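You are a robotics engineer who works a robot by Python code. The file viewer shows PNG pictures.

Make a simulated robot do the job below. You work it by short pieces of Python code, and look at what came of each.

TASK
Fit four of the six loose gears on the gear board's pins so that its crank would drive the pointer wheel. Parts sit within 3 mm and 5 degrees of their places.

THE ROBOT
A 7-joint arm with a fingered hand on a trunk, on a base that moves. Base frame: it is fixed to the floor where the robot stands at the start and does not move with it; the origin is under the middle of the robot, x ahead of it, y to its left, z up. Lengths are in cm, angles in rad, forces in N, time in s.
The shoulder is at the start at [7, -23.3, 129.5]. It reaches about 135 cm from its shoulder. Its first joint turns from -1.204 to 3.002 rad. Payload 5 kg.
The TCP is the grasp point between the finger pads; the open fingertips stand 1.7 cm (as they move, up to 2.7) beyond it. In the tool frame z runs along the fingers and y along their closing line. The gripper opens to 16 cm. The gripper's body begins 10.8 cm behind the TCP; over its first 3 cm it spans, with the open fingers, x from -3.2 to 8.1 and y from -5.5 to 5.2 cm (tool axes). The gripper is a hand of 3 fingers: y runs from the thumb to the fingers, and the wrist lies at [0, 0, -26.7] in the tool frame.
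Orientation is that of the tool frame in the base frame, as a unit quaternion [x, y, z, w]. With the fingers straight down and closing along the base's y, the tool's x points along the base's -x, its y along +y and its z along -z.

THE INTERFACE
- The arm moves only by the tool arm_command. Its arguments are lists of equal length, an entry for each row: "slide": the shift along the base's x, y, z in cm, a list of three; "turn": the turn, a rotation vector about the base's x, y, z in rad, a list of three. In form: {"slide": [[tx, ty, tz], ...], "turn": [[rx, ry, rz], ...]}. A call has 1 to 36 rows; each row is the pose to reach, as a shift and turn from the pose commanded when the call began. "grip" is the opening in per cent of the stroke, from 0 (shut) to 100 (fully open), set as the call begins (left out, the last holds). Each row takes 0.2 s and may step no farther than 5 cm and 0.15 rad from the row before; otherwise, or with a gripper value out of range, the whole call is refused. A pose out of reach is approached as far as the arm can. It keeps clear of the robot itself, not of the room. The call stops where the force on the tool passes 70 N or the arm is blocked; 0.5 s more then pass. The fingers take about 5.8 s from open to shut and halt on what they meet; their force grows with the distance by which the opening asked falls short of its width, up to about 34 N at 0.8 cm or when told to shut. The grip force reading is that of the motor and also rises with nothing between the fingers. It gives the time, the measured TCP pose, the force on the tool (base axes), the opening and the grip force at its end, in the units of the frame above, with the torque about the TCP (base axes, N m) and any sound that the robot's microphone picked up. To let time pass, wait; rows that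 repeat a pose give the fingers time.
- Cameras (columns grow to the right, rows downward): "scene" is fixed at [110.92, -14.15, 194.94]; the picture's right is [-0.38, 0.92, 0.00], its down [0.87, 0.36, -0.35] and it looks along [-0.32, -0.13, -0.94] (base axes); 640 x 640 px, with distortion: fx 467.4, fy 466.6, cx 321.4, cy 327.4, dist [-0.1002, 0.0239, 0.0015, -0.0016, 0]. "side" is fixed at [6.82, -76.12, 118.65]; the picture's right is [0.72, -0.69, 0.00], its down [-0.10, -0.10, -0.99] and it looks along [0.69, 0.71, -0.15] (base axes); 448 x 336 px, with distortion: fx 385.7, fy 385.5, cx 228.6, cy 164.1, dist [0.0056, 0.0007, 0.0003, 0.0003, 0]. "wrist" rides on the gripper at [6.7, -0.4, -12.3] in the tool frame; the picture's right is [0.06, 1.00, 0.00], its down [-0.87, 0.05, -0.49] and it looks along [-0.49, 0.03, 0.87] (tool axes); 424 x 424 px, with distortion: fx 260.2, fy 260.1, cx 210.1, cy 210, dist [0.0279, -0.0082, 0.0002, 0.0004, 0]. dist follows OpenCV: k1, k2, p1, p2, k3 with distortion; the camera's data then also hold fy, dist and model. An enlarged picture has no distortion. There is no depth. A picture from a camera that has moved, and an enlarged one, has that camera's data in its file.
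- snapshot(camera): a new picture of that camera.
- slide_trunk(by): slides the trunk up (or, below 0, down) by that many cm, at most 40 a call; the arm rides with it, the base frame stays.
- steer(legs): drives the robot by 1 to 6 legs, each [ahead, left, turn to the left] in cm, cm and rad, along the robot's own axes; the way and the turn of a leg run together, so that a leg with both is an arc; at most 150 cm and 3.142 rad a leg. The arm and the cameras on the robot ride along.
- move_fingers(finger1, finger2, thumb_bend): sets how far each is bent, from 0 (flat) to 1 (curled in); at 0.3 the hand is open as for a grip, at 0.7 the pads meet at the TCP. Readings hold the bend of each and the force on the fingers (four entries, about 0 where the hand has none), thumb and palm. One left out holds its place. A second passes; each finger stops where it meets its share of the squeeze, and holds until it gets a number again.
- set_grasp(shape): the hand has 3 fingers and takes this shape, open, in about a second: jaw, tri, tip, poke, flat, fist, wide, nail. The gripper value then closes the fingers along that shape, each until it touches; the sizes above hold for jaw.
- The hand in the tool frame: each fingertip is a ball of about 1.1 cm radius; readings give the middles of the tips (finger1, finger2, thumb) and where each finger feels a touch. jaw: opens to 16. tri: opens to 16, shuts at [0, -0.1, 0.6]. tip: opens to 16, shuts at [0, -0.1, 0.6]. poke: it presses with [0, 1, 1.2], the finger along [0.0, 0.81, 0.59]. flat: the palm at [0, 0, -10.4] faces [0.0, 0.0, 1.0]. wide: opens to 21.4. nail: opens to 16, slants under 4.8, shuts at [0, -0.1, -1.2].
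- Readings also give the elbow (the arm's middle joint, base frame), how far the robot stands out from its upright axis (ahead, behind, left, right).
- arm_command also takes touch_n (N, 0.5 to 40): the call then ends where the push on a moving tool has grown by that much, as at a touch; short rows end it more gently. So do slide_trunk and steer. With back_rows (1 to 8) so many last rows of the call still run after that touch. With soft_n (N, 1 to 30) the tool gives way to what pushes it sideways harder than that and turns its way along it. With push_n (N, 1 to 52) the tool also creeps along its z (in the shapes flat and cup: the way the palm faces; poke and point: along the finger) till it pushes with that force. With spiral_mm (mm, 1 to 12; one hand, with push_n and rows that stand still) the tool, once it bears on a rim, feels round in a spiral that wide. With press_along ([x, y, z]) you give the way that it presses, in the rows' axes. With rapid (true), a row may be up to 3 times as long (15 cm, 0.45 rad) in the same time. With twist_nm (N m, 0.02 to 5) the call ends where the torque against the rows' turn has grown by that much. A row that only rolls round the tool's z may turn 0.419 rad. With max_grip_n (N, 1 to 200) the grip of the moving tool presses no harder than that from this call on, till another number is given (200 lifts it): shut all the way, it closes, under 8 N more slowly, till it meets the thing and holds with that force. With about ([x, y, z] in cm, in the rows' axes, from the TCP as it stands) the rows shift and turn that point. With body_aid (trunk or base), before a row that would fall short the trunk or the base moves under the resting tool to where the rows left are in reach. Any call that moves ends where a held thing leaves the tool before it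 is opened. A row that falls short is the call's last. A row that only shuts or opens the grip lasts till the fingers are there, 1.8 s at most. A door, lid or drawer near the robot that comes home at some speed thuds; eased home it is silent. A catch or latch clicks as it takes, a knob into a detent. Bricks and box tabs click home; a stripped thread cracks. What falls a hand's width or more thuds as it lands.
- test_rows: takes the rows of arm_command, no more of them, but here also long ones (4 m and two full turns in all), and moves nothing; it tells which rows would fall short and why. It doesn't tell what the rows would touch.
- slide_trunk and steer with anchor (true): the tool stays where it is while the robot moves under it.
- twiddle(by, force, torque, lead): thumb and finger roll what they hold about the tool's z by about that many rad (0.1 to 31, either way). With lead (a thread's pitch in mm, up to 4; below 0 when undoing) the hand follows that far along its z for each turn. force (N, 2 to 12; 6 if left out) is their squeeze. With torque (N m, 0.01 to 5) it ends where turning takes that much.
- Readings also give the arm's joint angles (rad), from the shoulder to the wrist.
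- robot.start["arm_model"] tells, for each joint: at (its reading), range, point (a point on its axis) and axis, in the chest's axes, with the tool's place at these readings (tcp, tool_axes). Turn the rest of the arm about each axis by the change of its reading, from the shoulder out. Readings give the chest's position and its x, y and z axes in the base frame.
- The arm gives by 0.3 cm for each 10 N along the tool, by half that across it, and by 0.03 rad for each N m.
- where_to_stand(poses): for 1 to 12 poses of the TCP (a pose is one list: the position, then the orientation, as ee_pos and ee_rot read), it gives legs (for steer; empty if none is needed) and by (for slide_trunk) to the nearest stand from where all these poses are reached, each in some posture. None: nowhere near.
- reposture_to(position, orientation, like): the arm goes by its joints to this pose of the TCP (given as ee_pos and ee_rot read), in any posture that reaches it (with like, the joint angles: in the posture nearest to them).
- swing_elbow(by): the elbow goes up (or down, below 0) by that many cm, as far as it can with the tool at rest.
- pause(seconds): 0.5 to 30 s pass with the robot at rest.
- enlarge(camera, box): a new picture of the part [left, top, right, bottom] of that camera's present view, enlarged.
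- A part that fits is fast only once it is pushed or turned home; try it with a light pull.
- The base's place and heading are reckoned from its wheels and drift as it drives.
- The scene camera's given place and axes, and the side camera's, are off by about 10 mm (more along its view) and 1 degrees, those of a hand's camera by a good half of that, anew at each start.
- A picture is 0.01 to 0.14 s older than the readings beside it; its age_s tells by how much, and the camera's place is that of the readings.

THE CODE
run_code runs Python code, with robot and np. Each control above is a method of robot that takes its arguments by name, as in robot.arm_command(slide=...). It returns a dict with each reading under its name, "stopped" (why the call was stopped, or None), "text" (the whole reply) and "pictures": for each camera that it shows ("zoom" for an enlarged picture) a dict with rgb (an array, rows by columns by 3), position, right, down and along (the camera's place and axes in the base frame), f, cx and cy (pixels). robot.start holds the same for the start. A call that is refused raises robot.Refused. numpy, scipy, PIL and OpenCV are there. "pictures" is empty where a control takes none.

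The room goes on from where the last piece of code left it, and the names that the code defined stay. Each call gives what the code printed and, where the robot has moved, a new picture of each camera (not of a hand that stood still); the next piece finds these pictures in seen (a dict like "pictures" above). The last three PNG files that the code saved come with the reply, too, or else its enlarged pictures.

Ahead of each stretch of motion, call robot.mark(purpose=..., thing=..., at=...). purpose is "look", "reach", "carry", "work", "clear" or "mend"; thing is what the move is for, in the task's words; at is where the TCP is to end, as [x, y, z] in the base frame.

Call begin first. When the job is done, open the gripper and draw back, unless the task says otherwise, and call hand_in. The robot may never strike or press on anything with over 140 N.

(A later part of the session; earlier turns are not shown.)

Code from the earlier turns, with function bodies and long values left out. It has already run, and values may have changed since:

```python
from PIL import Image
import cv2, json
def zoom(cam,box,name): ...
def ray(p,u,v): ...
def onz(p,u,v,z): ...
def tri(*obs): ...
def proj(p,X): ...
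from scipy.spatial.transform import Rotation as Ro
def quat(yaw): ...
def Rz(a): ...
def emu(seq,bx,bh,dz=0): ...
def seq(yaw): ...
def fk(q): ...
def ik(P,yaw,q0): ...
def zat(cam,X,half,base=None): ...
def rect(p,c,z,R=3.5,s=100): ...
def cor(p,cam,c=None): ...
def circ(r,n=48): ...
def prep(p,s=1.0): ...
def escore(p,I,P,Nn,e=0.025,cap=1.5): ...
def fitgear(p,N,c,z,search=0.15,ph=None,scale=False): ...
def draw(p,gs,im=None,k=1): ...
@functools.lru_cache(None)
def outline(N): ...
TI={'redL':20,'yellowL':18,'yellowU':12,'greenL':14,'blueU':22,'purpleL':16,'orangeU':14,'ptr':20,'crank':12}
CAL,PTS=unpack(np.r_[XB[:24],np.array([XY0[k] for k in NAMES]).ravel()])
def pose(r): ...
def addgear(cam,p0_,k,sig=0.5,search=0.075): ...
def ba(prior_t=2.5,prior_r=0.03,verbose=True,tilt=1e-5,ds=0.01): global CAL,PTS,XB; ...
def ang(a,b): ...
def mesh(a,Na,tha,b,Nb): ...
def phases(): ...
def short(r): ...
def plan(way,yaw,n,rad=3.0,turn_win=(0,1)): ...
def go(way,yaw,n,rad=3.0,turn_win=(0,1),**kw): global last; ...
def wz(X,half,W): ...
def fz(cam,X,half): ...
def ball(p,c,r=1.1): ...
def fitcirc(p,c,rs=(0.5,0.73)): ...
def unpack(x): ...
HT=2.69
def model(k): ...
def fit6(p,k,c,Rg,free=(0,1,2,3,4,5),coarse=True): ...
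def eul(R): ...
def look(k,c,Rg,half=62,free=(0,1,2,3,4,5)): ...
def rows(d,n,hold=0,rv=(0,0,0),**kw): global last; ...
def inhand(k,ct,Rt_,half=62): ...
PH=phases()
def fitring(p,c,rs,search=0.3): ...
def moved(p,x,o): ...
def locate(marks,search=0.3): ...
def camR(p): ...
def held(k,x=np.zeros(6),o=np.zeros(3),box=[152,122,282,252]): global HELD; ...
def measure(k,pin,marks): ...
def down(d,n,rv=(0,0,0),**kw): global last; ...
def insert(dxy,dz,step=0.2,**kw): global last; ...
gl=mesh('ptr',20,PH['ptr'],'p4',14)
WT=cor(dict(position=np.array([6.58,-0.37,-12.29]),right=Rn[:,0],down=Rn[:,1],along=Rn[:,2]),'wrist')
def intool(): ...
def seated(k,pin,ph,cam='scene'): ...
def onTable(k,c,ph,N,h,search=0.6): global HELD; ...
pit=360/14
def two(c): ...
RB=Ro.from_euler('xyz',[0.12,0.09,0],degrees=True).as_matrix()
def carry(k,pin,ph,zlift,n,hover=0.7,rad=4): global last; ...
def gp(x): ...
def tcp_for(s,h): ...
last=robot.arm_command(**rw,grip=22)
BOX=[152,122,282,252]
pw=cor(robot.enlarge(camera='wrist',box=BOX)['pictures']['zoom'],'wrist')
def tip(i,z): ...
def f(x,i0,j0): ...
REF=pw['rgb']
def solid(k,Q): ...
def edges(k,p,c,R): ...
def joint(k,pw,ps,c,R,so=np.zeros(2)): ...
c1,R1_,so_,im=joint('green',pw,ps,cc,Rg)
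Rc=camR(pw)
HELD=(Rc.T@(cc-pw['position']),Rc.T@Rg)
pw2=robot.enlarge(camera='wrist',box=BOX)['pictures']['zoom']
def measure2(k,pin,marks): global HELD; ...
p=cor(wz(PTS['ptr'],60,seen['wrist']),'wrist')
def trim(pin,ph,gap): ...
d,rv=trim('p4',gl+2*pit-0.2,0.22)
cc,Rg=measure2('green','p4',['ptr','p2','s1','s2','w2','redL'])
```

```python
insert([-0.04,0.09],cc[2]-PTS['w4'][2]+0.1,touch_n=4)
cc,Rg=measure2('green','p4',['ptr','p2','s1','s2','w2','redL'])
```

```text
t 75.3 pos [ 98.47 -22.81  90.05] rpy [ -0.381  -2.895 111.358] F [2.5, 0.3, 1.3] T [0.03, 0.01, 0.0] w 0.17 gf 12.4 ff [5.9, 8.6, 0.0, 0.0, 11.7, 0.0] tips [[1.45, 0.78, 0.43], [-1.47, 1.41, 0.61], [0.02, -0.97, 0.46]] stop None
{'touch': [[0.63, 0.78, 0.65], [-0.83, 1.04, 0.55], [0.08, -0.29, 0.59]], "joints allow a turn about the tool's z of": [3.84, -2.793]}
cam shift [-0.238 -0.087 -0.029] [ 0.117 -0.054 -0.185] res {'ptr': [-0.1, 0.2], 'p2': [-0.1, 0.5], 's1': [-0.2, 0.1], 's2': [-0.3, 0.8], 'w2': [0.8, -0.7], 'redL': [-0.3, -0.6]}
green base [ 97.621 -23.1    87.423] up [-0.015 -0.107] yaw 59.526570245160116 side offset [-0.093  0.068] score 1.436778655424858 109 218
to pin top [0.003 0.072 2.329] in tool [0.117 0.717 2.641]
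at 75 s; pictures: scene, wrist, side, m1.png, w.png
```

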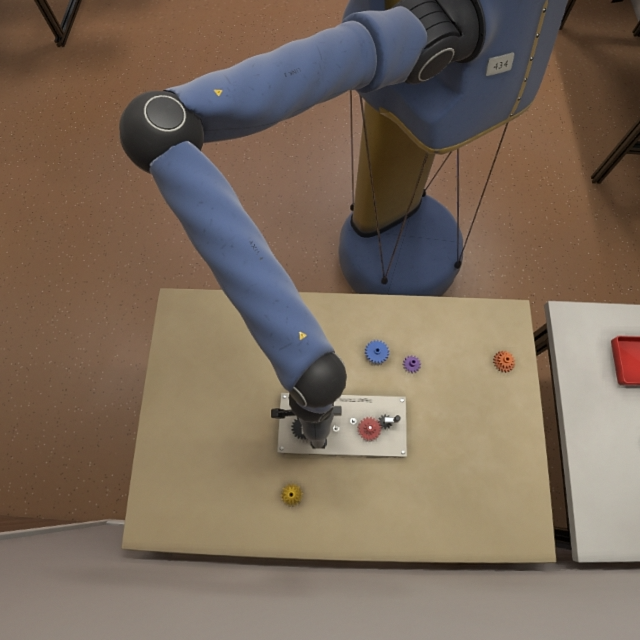

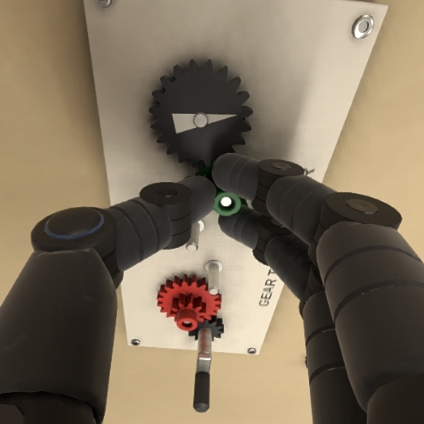

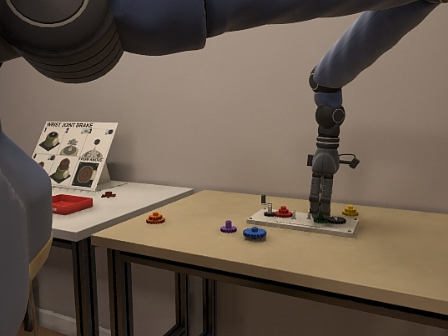

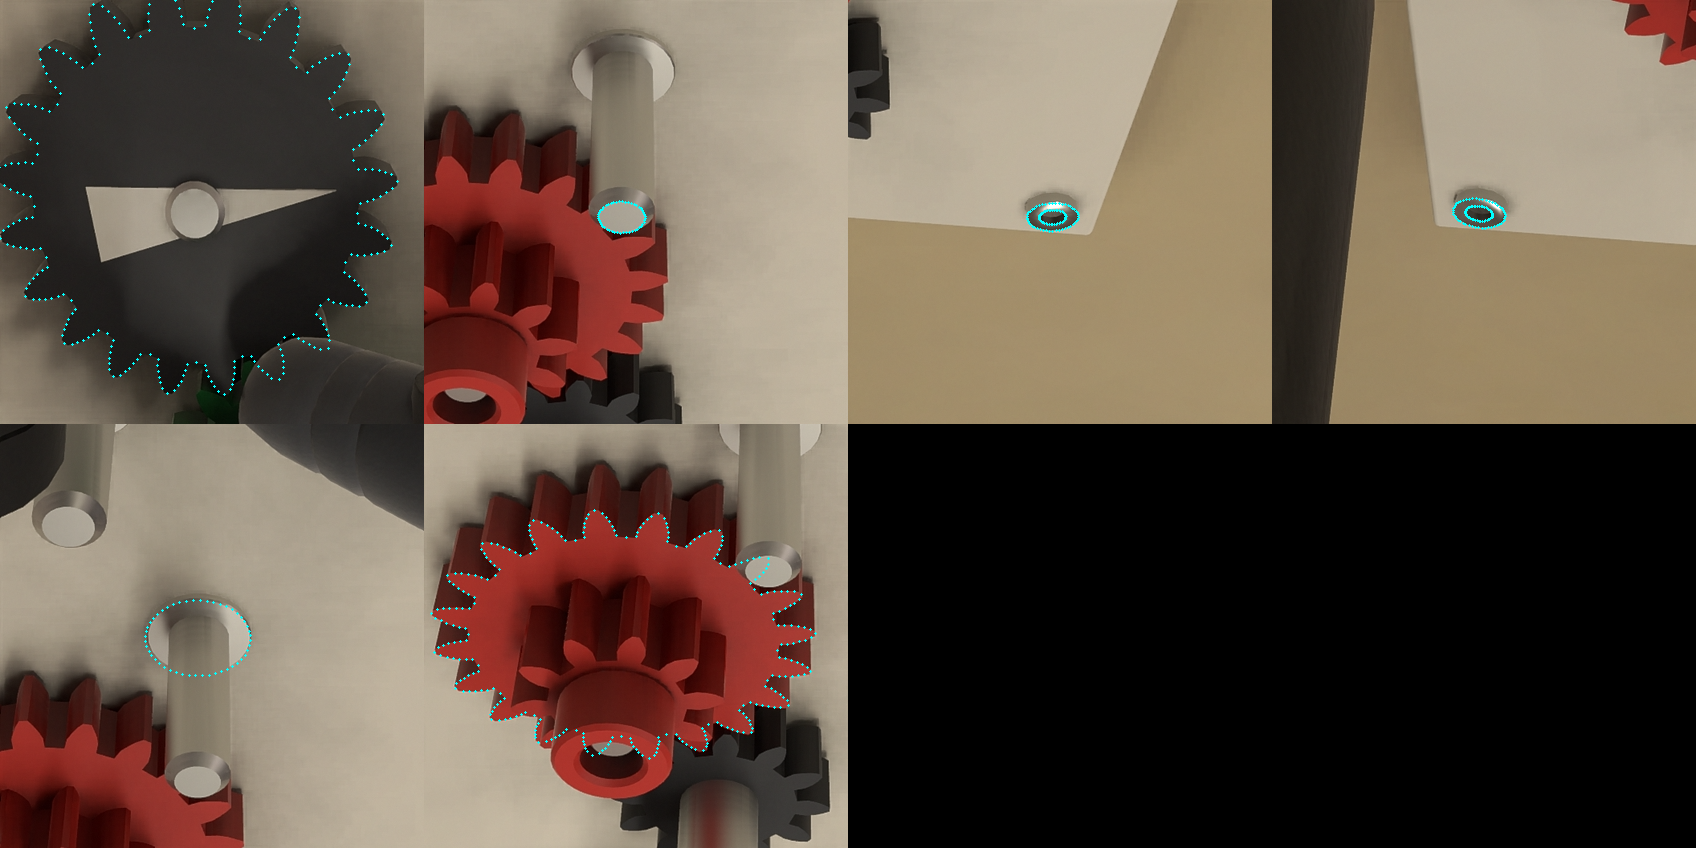

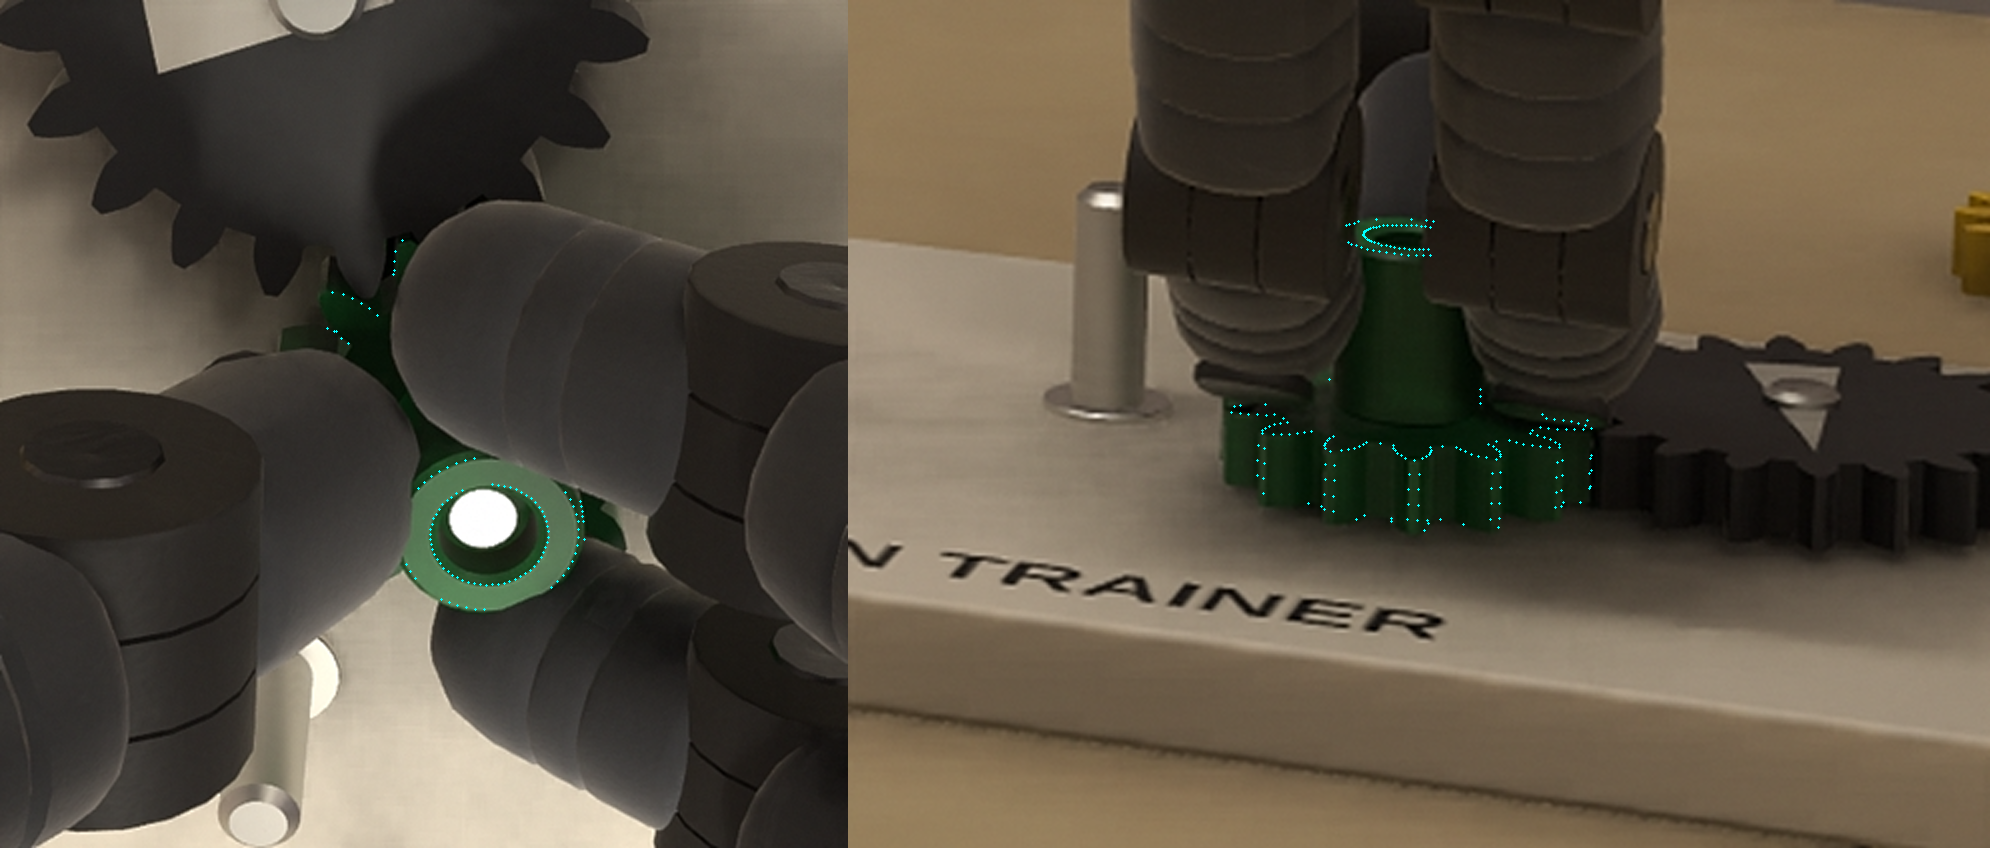

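```python
t,R=pose(last)
robot.mark(purpose='clear',thing='green gear',at=[104,-23,96])
zs=np.array([0,0,0.03,0.12,0.25,0.4])
last=robot.arm_command(slide=np.c_[0*zs,0*zs,zs].tolist(),turn=np.zeros((6,3)).tolist(),grip=16);short(last)
if max(last['finger forces'])<0.5:
    t,R=pose(last)
    go([np.r_[t[:2],96],[104,-23,96]],105,10,rad=3,turn_win=(0.3,1))
    robot.mark(purpose='reach',thing='yellow gear',at=[115,-23.1,87])
    last=robot.set_grasp(shape='nail');short(last)
```

```text
t 77.4 pos [ 98.4  -22.9   90.44] rpy [ -0.35   -2.739 111.293] F [-0.4, -0.9, 0.9] T [-0.04, 0.03, 0.01] w 2.67 gf 0.1 ff [0.0, 0.0, 0.0, 0.0, 0.1, 0.0] tips [[1.56, 2.37, 0.7], [-1.56, 2.3, 0.61], [0.04, -2.49, 0.51]] stop None
{"joints allow a turn about the tool's z of": [3.84, -2.793]}
t 79.8 pos [104.1  -22.87  95.95] rpy [ -0.021  -0.161 104.954] F [1.1, 0.0, 1.1] T [0.02, 0.03, 0.01] w 2.67 gf 0.0 ff [0.0, 0.1, 0.0, 0.0, 0.0, 0.0] tips [[1.56, 2.37, 0.7], [-1.56, 2.3, 0.61], [0.04, -2.49, 0.51]] stop None
{"joints allow a turn about the tool's z of": [3.84, -2.793]}
[-0.363, 1.923, 0.002, 1.588, -1.176, 0.316, -0.747]
t 80.7 pos [104.1  -22.86  95.94] rpy [ -0.021  -0.161 104.954] F [-0.4, 1.0, 0.2] T [0.01, -0.01, -0.02] w 16.01 gf 0.2 ff [0.0, 0.0, 0.0, 0.0, 0.0, 0.0] tips [[1.5, 8.91, 0.7], [-1.55, 8.93, 0.71], [0.02, -8.91, 0.56]] stop None
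at 81 s; pictures: scene, wrist, side
```

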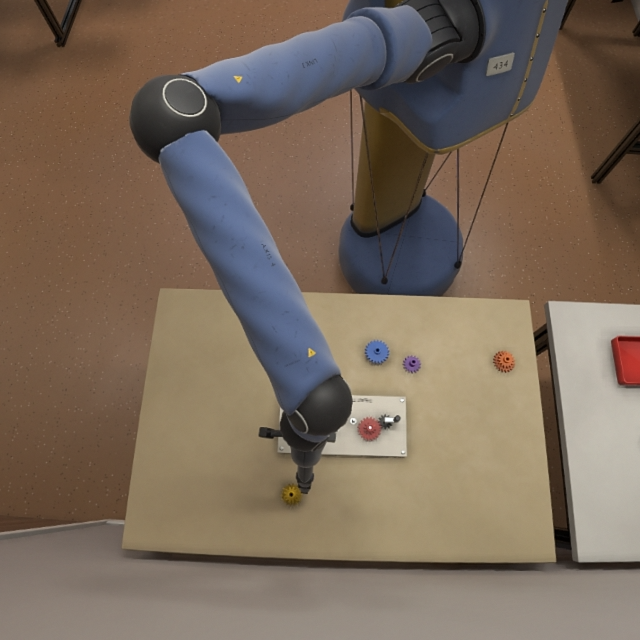

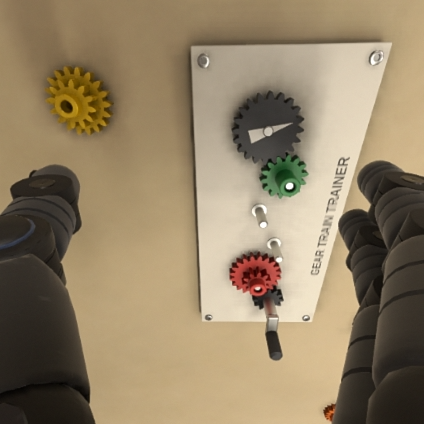

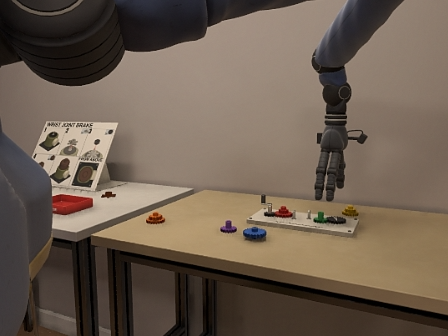

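```python
PTS['greenL']=PTS['w4']+[0,0,.8];PTS['green']=PTS['w4']+[0,0,HT]
x,o=locate(['ptr','p3','w3','s1','s2','s3','redL','yellowU'])
W=seen['wrist'];ims=[]
for k in ['greenL','ptr','redL','yellowU']:
    p=moved(cor(wz(PTS[k],48,W),'wrist'),x,o);g=fitgear(p,TI[k],PTS[k],PTS[k][2],0);print(k,g['c']-PTS[k],g['ph'],PH[k],g['sc']);ims.append(draw(p,[g]))
    if k in('greenL','ptr'): PH[k]=g['ph']
Image.fromarray(np.hstack(ims)).save('n5.png')
yl=mesh('p4',14,PH['greenL'],'p3',18);print('yellow lower',yl,'green ideal',mesh('ptr',20,PH['ptr'],'p4',14))
print('blue from red',mesh('p1',10,PH['redU'],'p2',22))
for j in range(3): yu=yl%10+10*j;print('yelU',yu,'blue',mesh('p3',12,yu,'p2',22))
```

```text
cam shift [-0.251 -0.079 -0.036] [ 0.043  0.004 -0.152] res {'ptr': [0.3, -0.0], 'p3': [0.2, 0.3], 'w3': [-0.0, -0.1], 's1': [-0.0, 0.2], 's2': [-0.2, 0.6], 's3': [-0.3, 0.2], 'redL': [-0.1, -0.9], 'yellowU': [0.1, -0.1]}
greenL [0.031 0.008 0.   ] 2.7822214356803507 2.44 0.838
ptr [0.003 0.003 0.   ] 1.2935360322689147 14.35 0.767
redL [-0.004  0.023  0.   ] 12.22345772962139 12.29612056037054 0.868
yellowU [0.002 0.001 0.   ] 5.408066865429791 5.51 0.806
yellow lower 16.887863023277873 green ideal 1.7023612959099736
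blue from red 1.7775198821924612
yelU 6.887863023277873 blue 14.983646475317876
yelU 16.887863023277873 blue 9.52910102077238
yelU 26.887863023277873 blue 4.074555566226941
at 81 s; pictures: m1.png, n5.png
```

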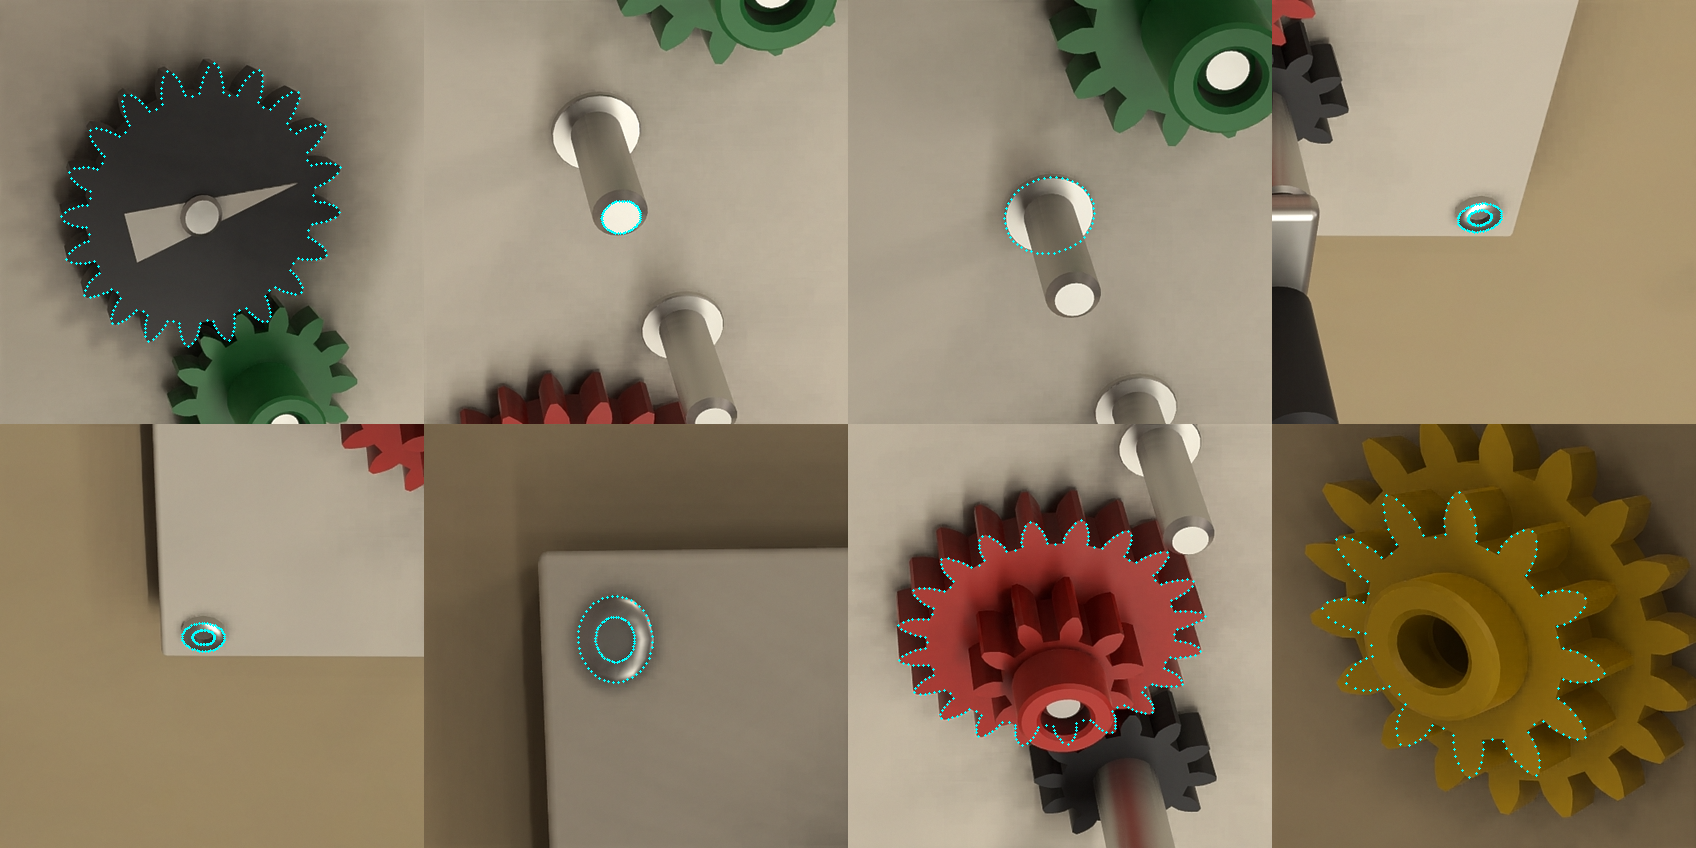

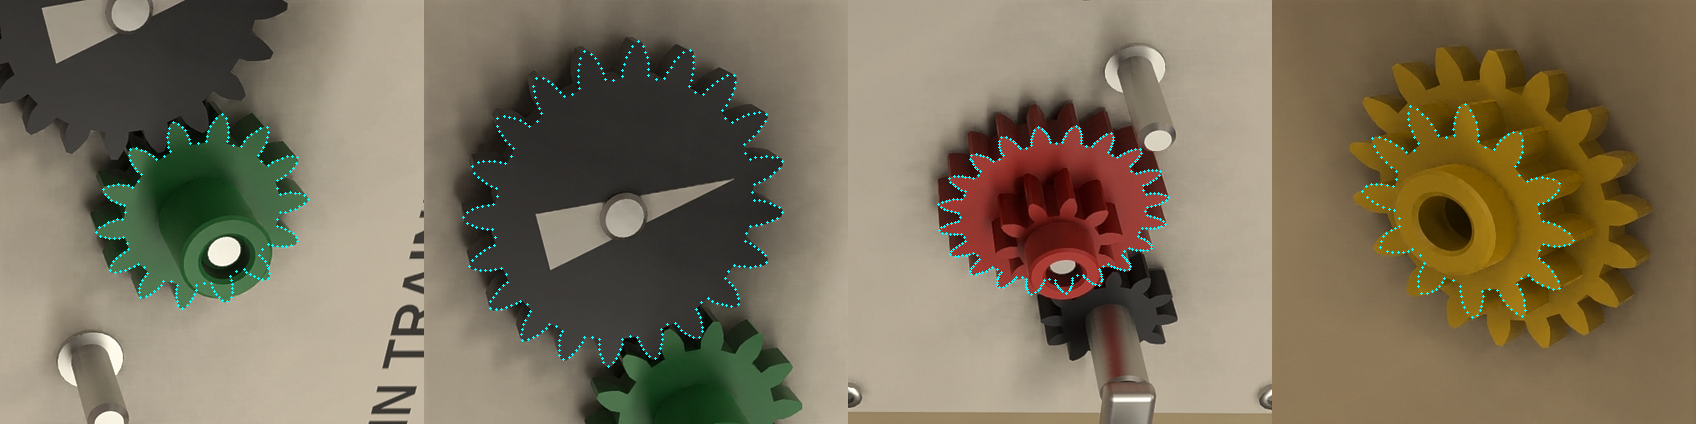

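```python
yb=PTS['yellow']-[0,0,HT]
tgt=yb+[0.25,0.1,5.2]
robot.mark(purpose='reach',thing='yellow gear',at=tgt.tolist())
go([np.r_[tgt[:2],95],tgt],95.4,18,rad=5,grip=30)
pw=robot.enlarge(camera='wrist',box=[92,110,362,300])['pictures']['zoom'];Image.fromarray((255*(cv2.resize(pw['rgb'],None,fx=3,fy=3,interpolation=cv2.INTER_CUBIC)/255)**.6).astype(np.uint8)).save('n6.png')
ps=fz('side',yb+[0,0,3.5],26);Image.fromarray((255*(cv2.resize(ps['rgb'],None,fx=3,fy=3,interpolation=cv2.INTER_CUBIC)/255)**.6).astype(np.uint8)).save('n7.png')
```

```text
t 84.8 pos [115.14 -23.18  91.14] rpy [-0.1   -0.401 95.268] F [-0.1, 0.4, -0.3] T [0.0, -0.02, 0.01] w 4.87 gf 0.1 ff [0.1, 0.0, 0.1, 0.0, 0.0, 0.1] tips [[1.53, 3.39, -1.24], [-1.49, 3.53, -1.15], [0.01, -3.61, -1.26]] stop None
{"joints allow a turn about the tool's z of": [3.84, -3.316]}
[-0.792, 2.025, 0.171, 1.237, -1.007, 0.501, -0.684]
at 85 s; pictures: scene, wrist, side, n6.png, n7.png
```

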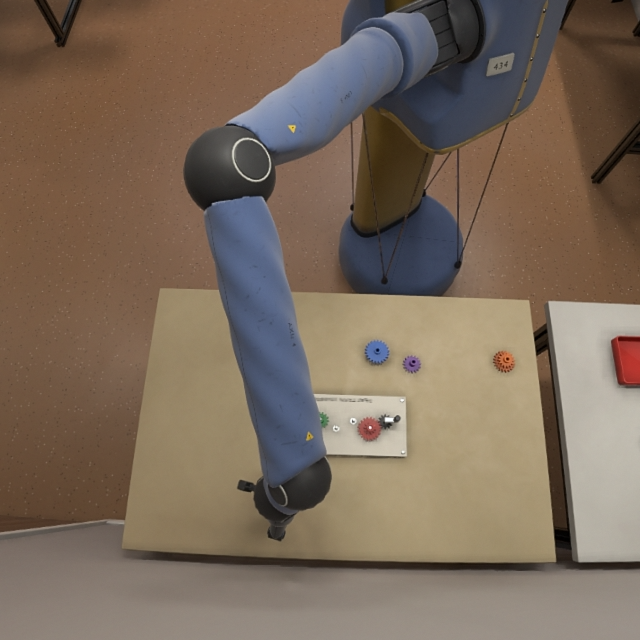

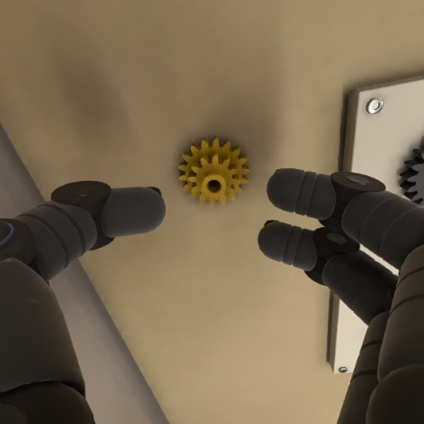

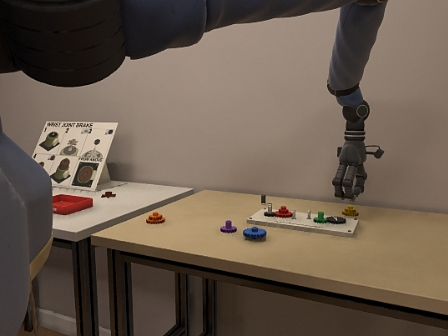

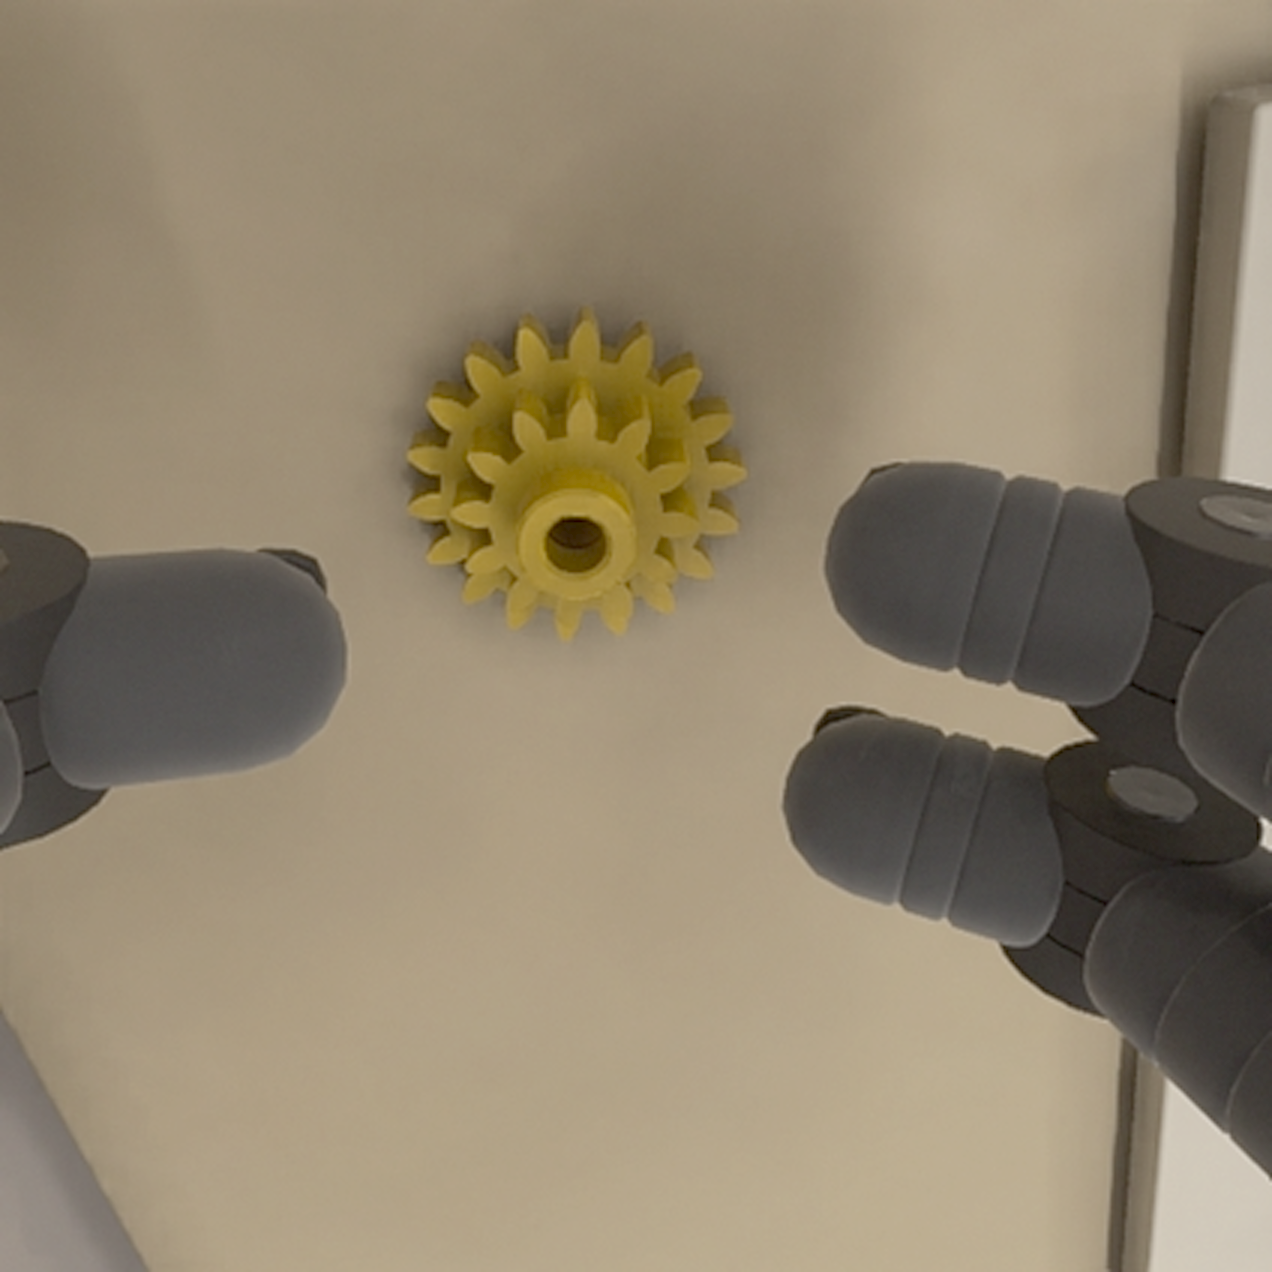

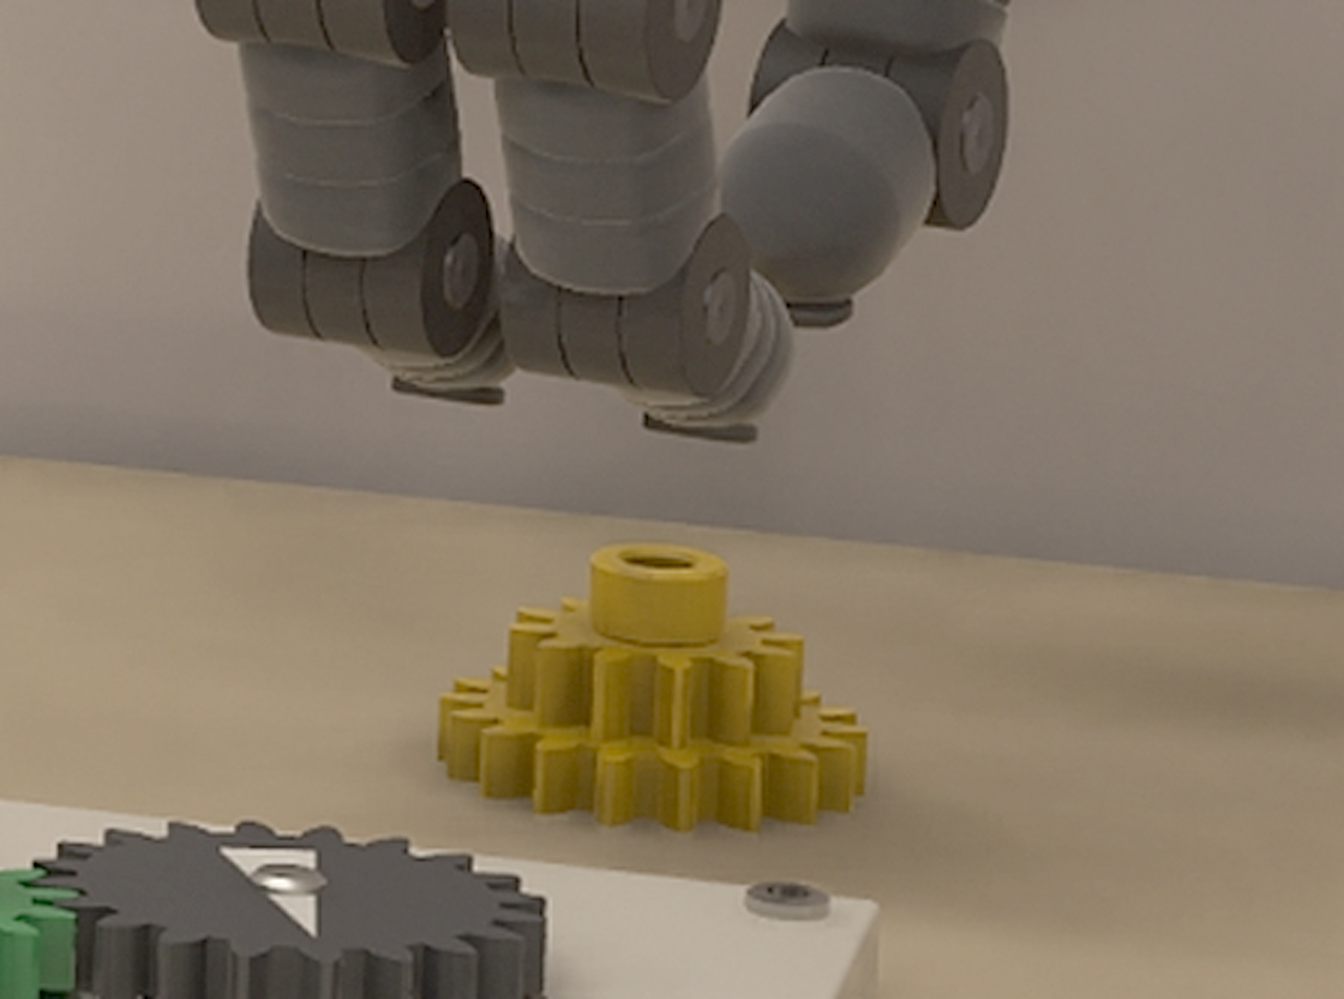

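```python
pt=dict(WT,f=pw['f'],cx=pw['cx'],cy=pw['cy'])
for nm,uv,xx,sv in [('thumb',(322,572),.55,(850,313)),('f1',(868,477),2.05,(756,433)),('f2',(820,722),-.95,(502,396))]:
    o,d=ray(pt,uv[0]/3-.33,uv[1]/3-.33);X,e=tri((cor(pw,'wrist'),uv[0]/3-.33,uv[1]/3-.33),(cor(ps,'side'),sv[0]/3-.33,sv[1]/3-.33))
    q=cor(pw,'wrist');print(nm,o+d*(xx-o[0])/d[0],WT['position']+camR(WT)@camR(q).T@(X-q['position']),X[2]-yb[2],e)
p=cor(robot.enlarge(camera='wrist',box=BOX)['pictures']['zoom'],'wrist');g=fitgear(p,18,yb,yb[2]+.8,0.45,ph=15.44)
cc,Rg=onTable('yellow',g['c']-[0,0,.8],35.44,18,.8,0)
```

```text
thumb [ 0.55  -2.863 -0.091] [ 0.804 -2.875 -0.177] 5.379798363367513 [0.19, 0.19]
f1 [ 2.05   2.945 -0.142] [2.024 2.987 0.07 ] 5.117128182853676 [0.05, 0.05]
f2 [-0.95   2.91  -0.268] [-1.07   2.978  0.073] 5.127305120725552 [0.08, 0.08]
yellow [115.252 -23.021  86.052] [ 0.103  0.105 35.547] 0.654 in tool [-0.095  0.021  5.046] cam [ 0.259 -2.836 18.52 ]
at 85 s; pictures: w.png
```

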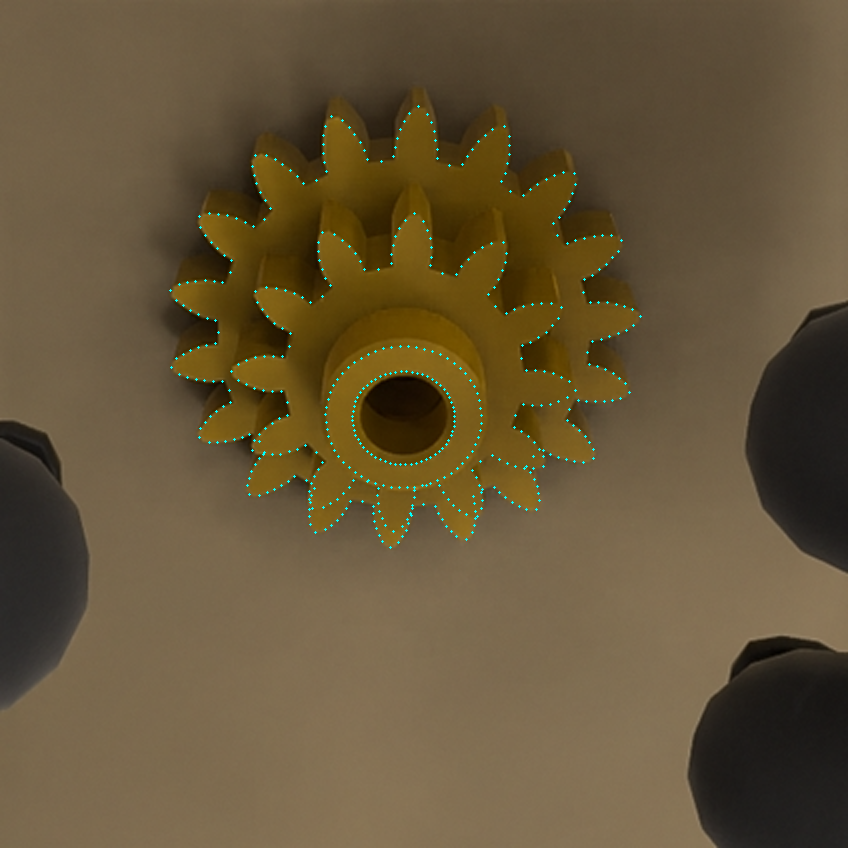

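```python
want=np.array([0.05,0.1,0.47]);t,R=pose(last);d=R@(intool()-want)
robot.mark(purpose='reach',thing='yellow gear',at=(t+d).tolist())
go([t+d],95.5,7)
cc,Rg=onTable('yellow',cc,35.5,18,.8,0.225)
```

```text
t 86.6 pos [115.26 -22.84  86.57] rpy [ 0.093  0.239 95.592] F [0.1, -0.9, -0.4] T [0.03, -0.01, -0.01] w 4.87 gf 0.0 ff [0.0, 0.0, 0.0, 0.0, 0.0, 0.0] tips [[1.53, 3.39, -1.24], [-1.49, 3.53, -1.15], [0.01, -3.61, -1.26]] stop None
{"joints allow a turn about the tool's z of": [3.84, -3.316]}
[-0.899, 2.03, 0.199, 1.22, -0.934, 0.499, -0.656]
yellow [115.113 -23.112  85.943] [ 0.082  0.066 35.534] 0.72 in tool [0.193 0.125 0.524] cam [ 0.346 -0.816 14.463]
at 87 s; pictures: scene, wrist, side, w.png
```

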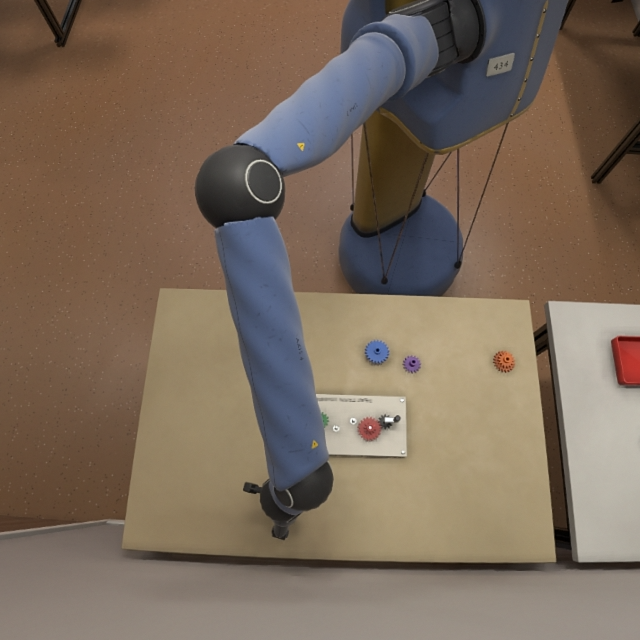

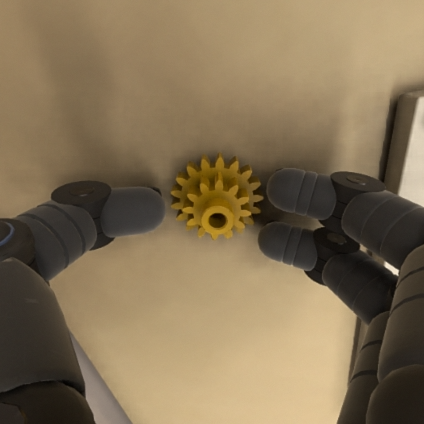

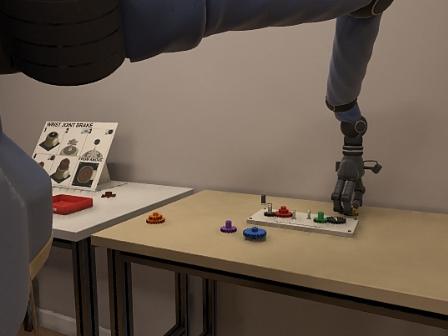

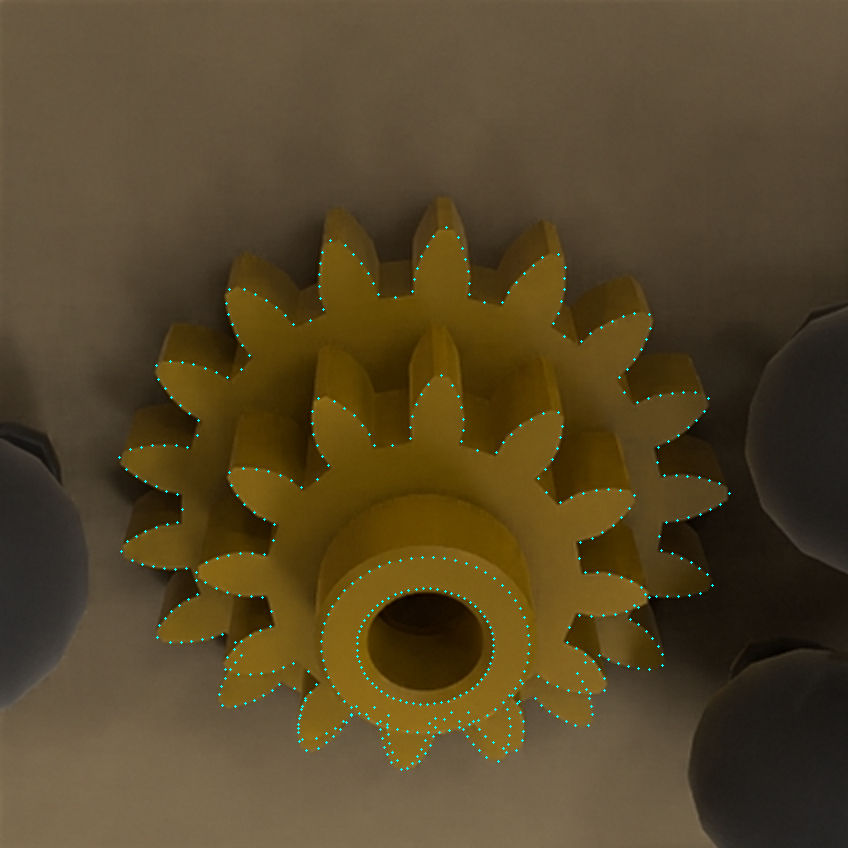

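```python
t,R=pose(last);d=R@[0.12,0.02,0.06]
rows(d,1,6,grip=0,max_grip_n=10)
BOX=[152,135,282,265]
HELD=(HELD[0]+camR(WT).T@(np.array([0.07,0.1,0.46])-intool()),HELD[1])
cc,Rg,a=held('yellow',box=BOX);print(intool());Image.fromarray(a).save('w.png');two(cc)
```

```text
t 88.0 pos [115.2  -22.95  86.39] rpy [ 0.093  0.239 95.592] F [-1.0, 0.3, 1.2] T [0.06, 0.01, 0.05] w 3.69 gf 9.6 ff [3.9, 5.0, 0.0, 0.0, 8.9, 0.0] tips [[1.5, 2.92, -1.19], [-1.5, 2.95, -1.1], [-0.08, -3.04, -1.38]] stop None
{'mean force': [-0.03, 0.04, 0.85], 'touch': [[1.13, 2.34, -0.13], [-1.14, 2.37, -0.03], [-0.16, -2.29, -0.12]], "joints allow a turn about the tool's z of": [3.84, -3.316]}
yellow base [115.081 -22.949  85.898] rpy [-0.168  0.108 35.283] score 0.663 in cam [ 0.364 -0.667 14.487]
[0.053 0.151 0.471]
at 88 s; pictures: scene, wrist, side, w.png, m1.png
```

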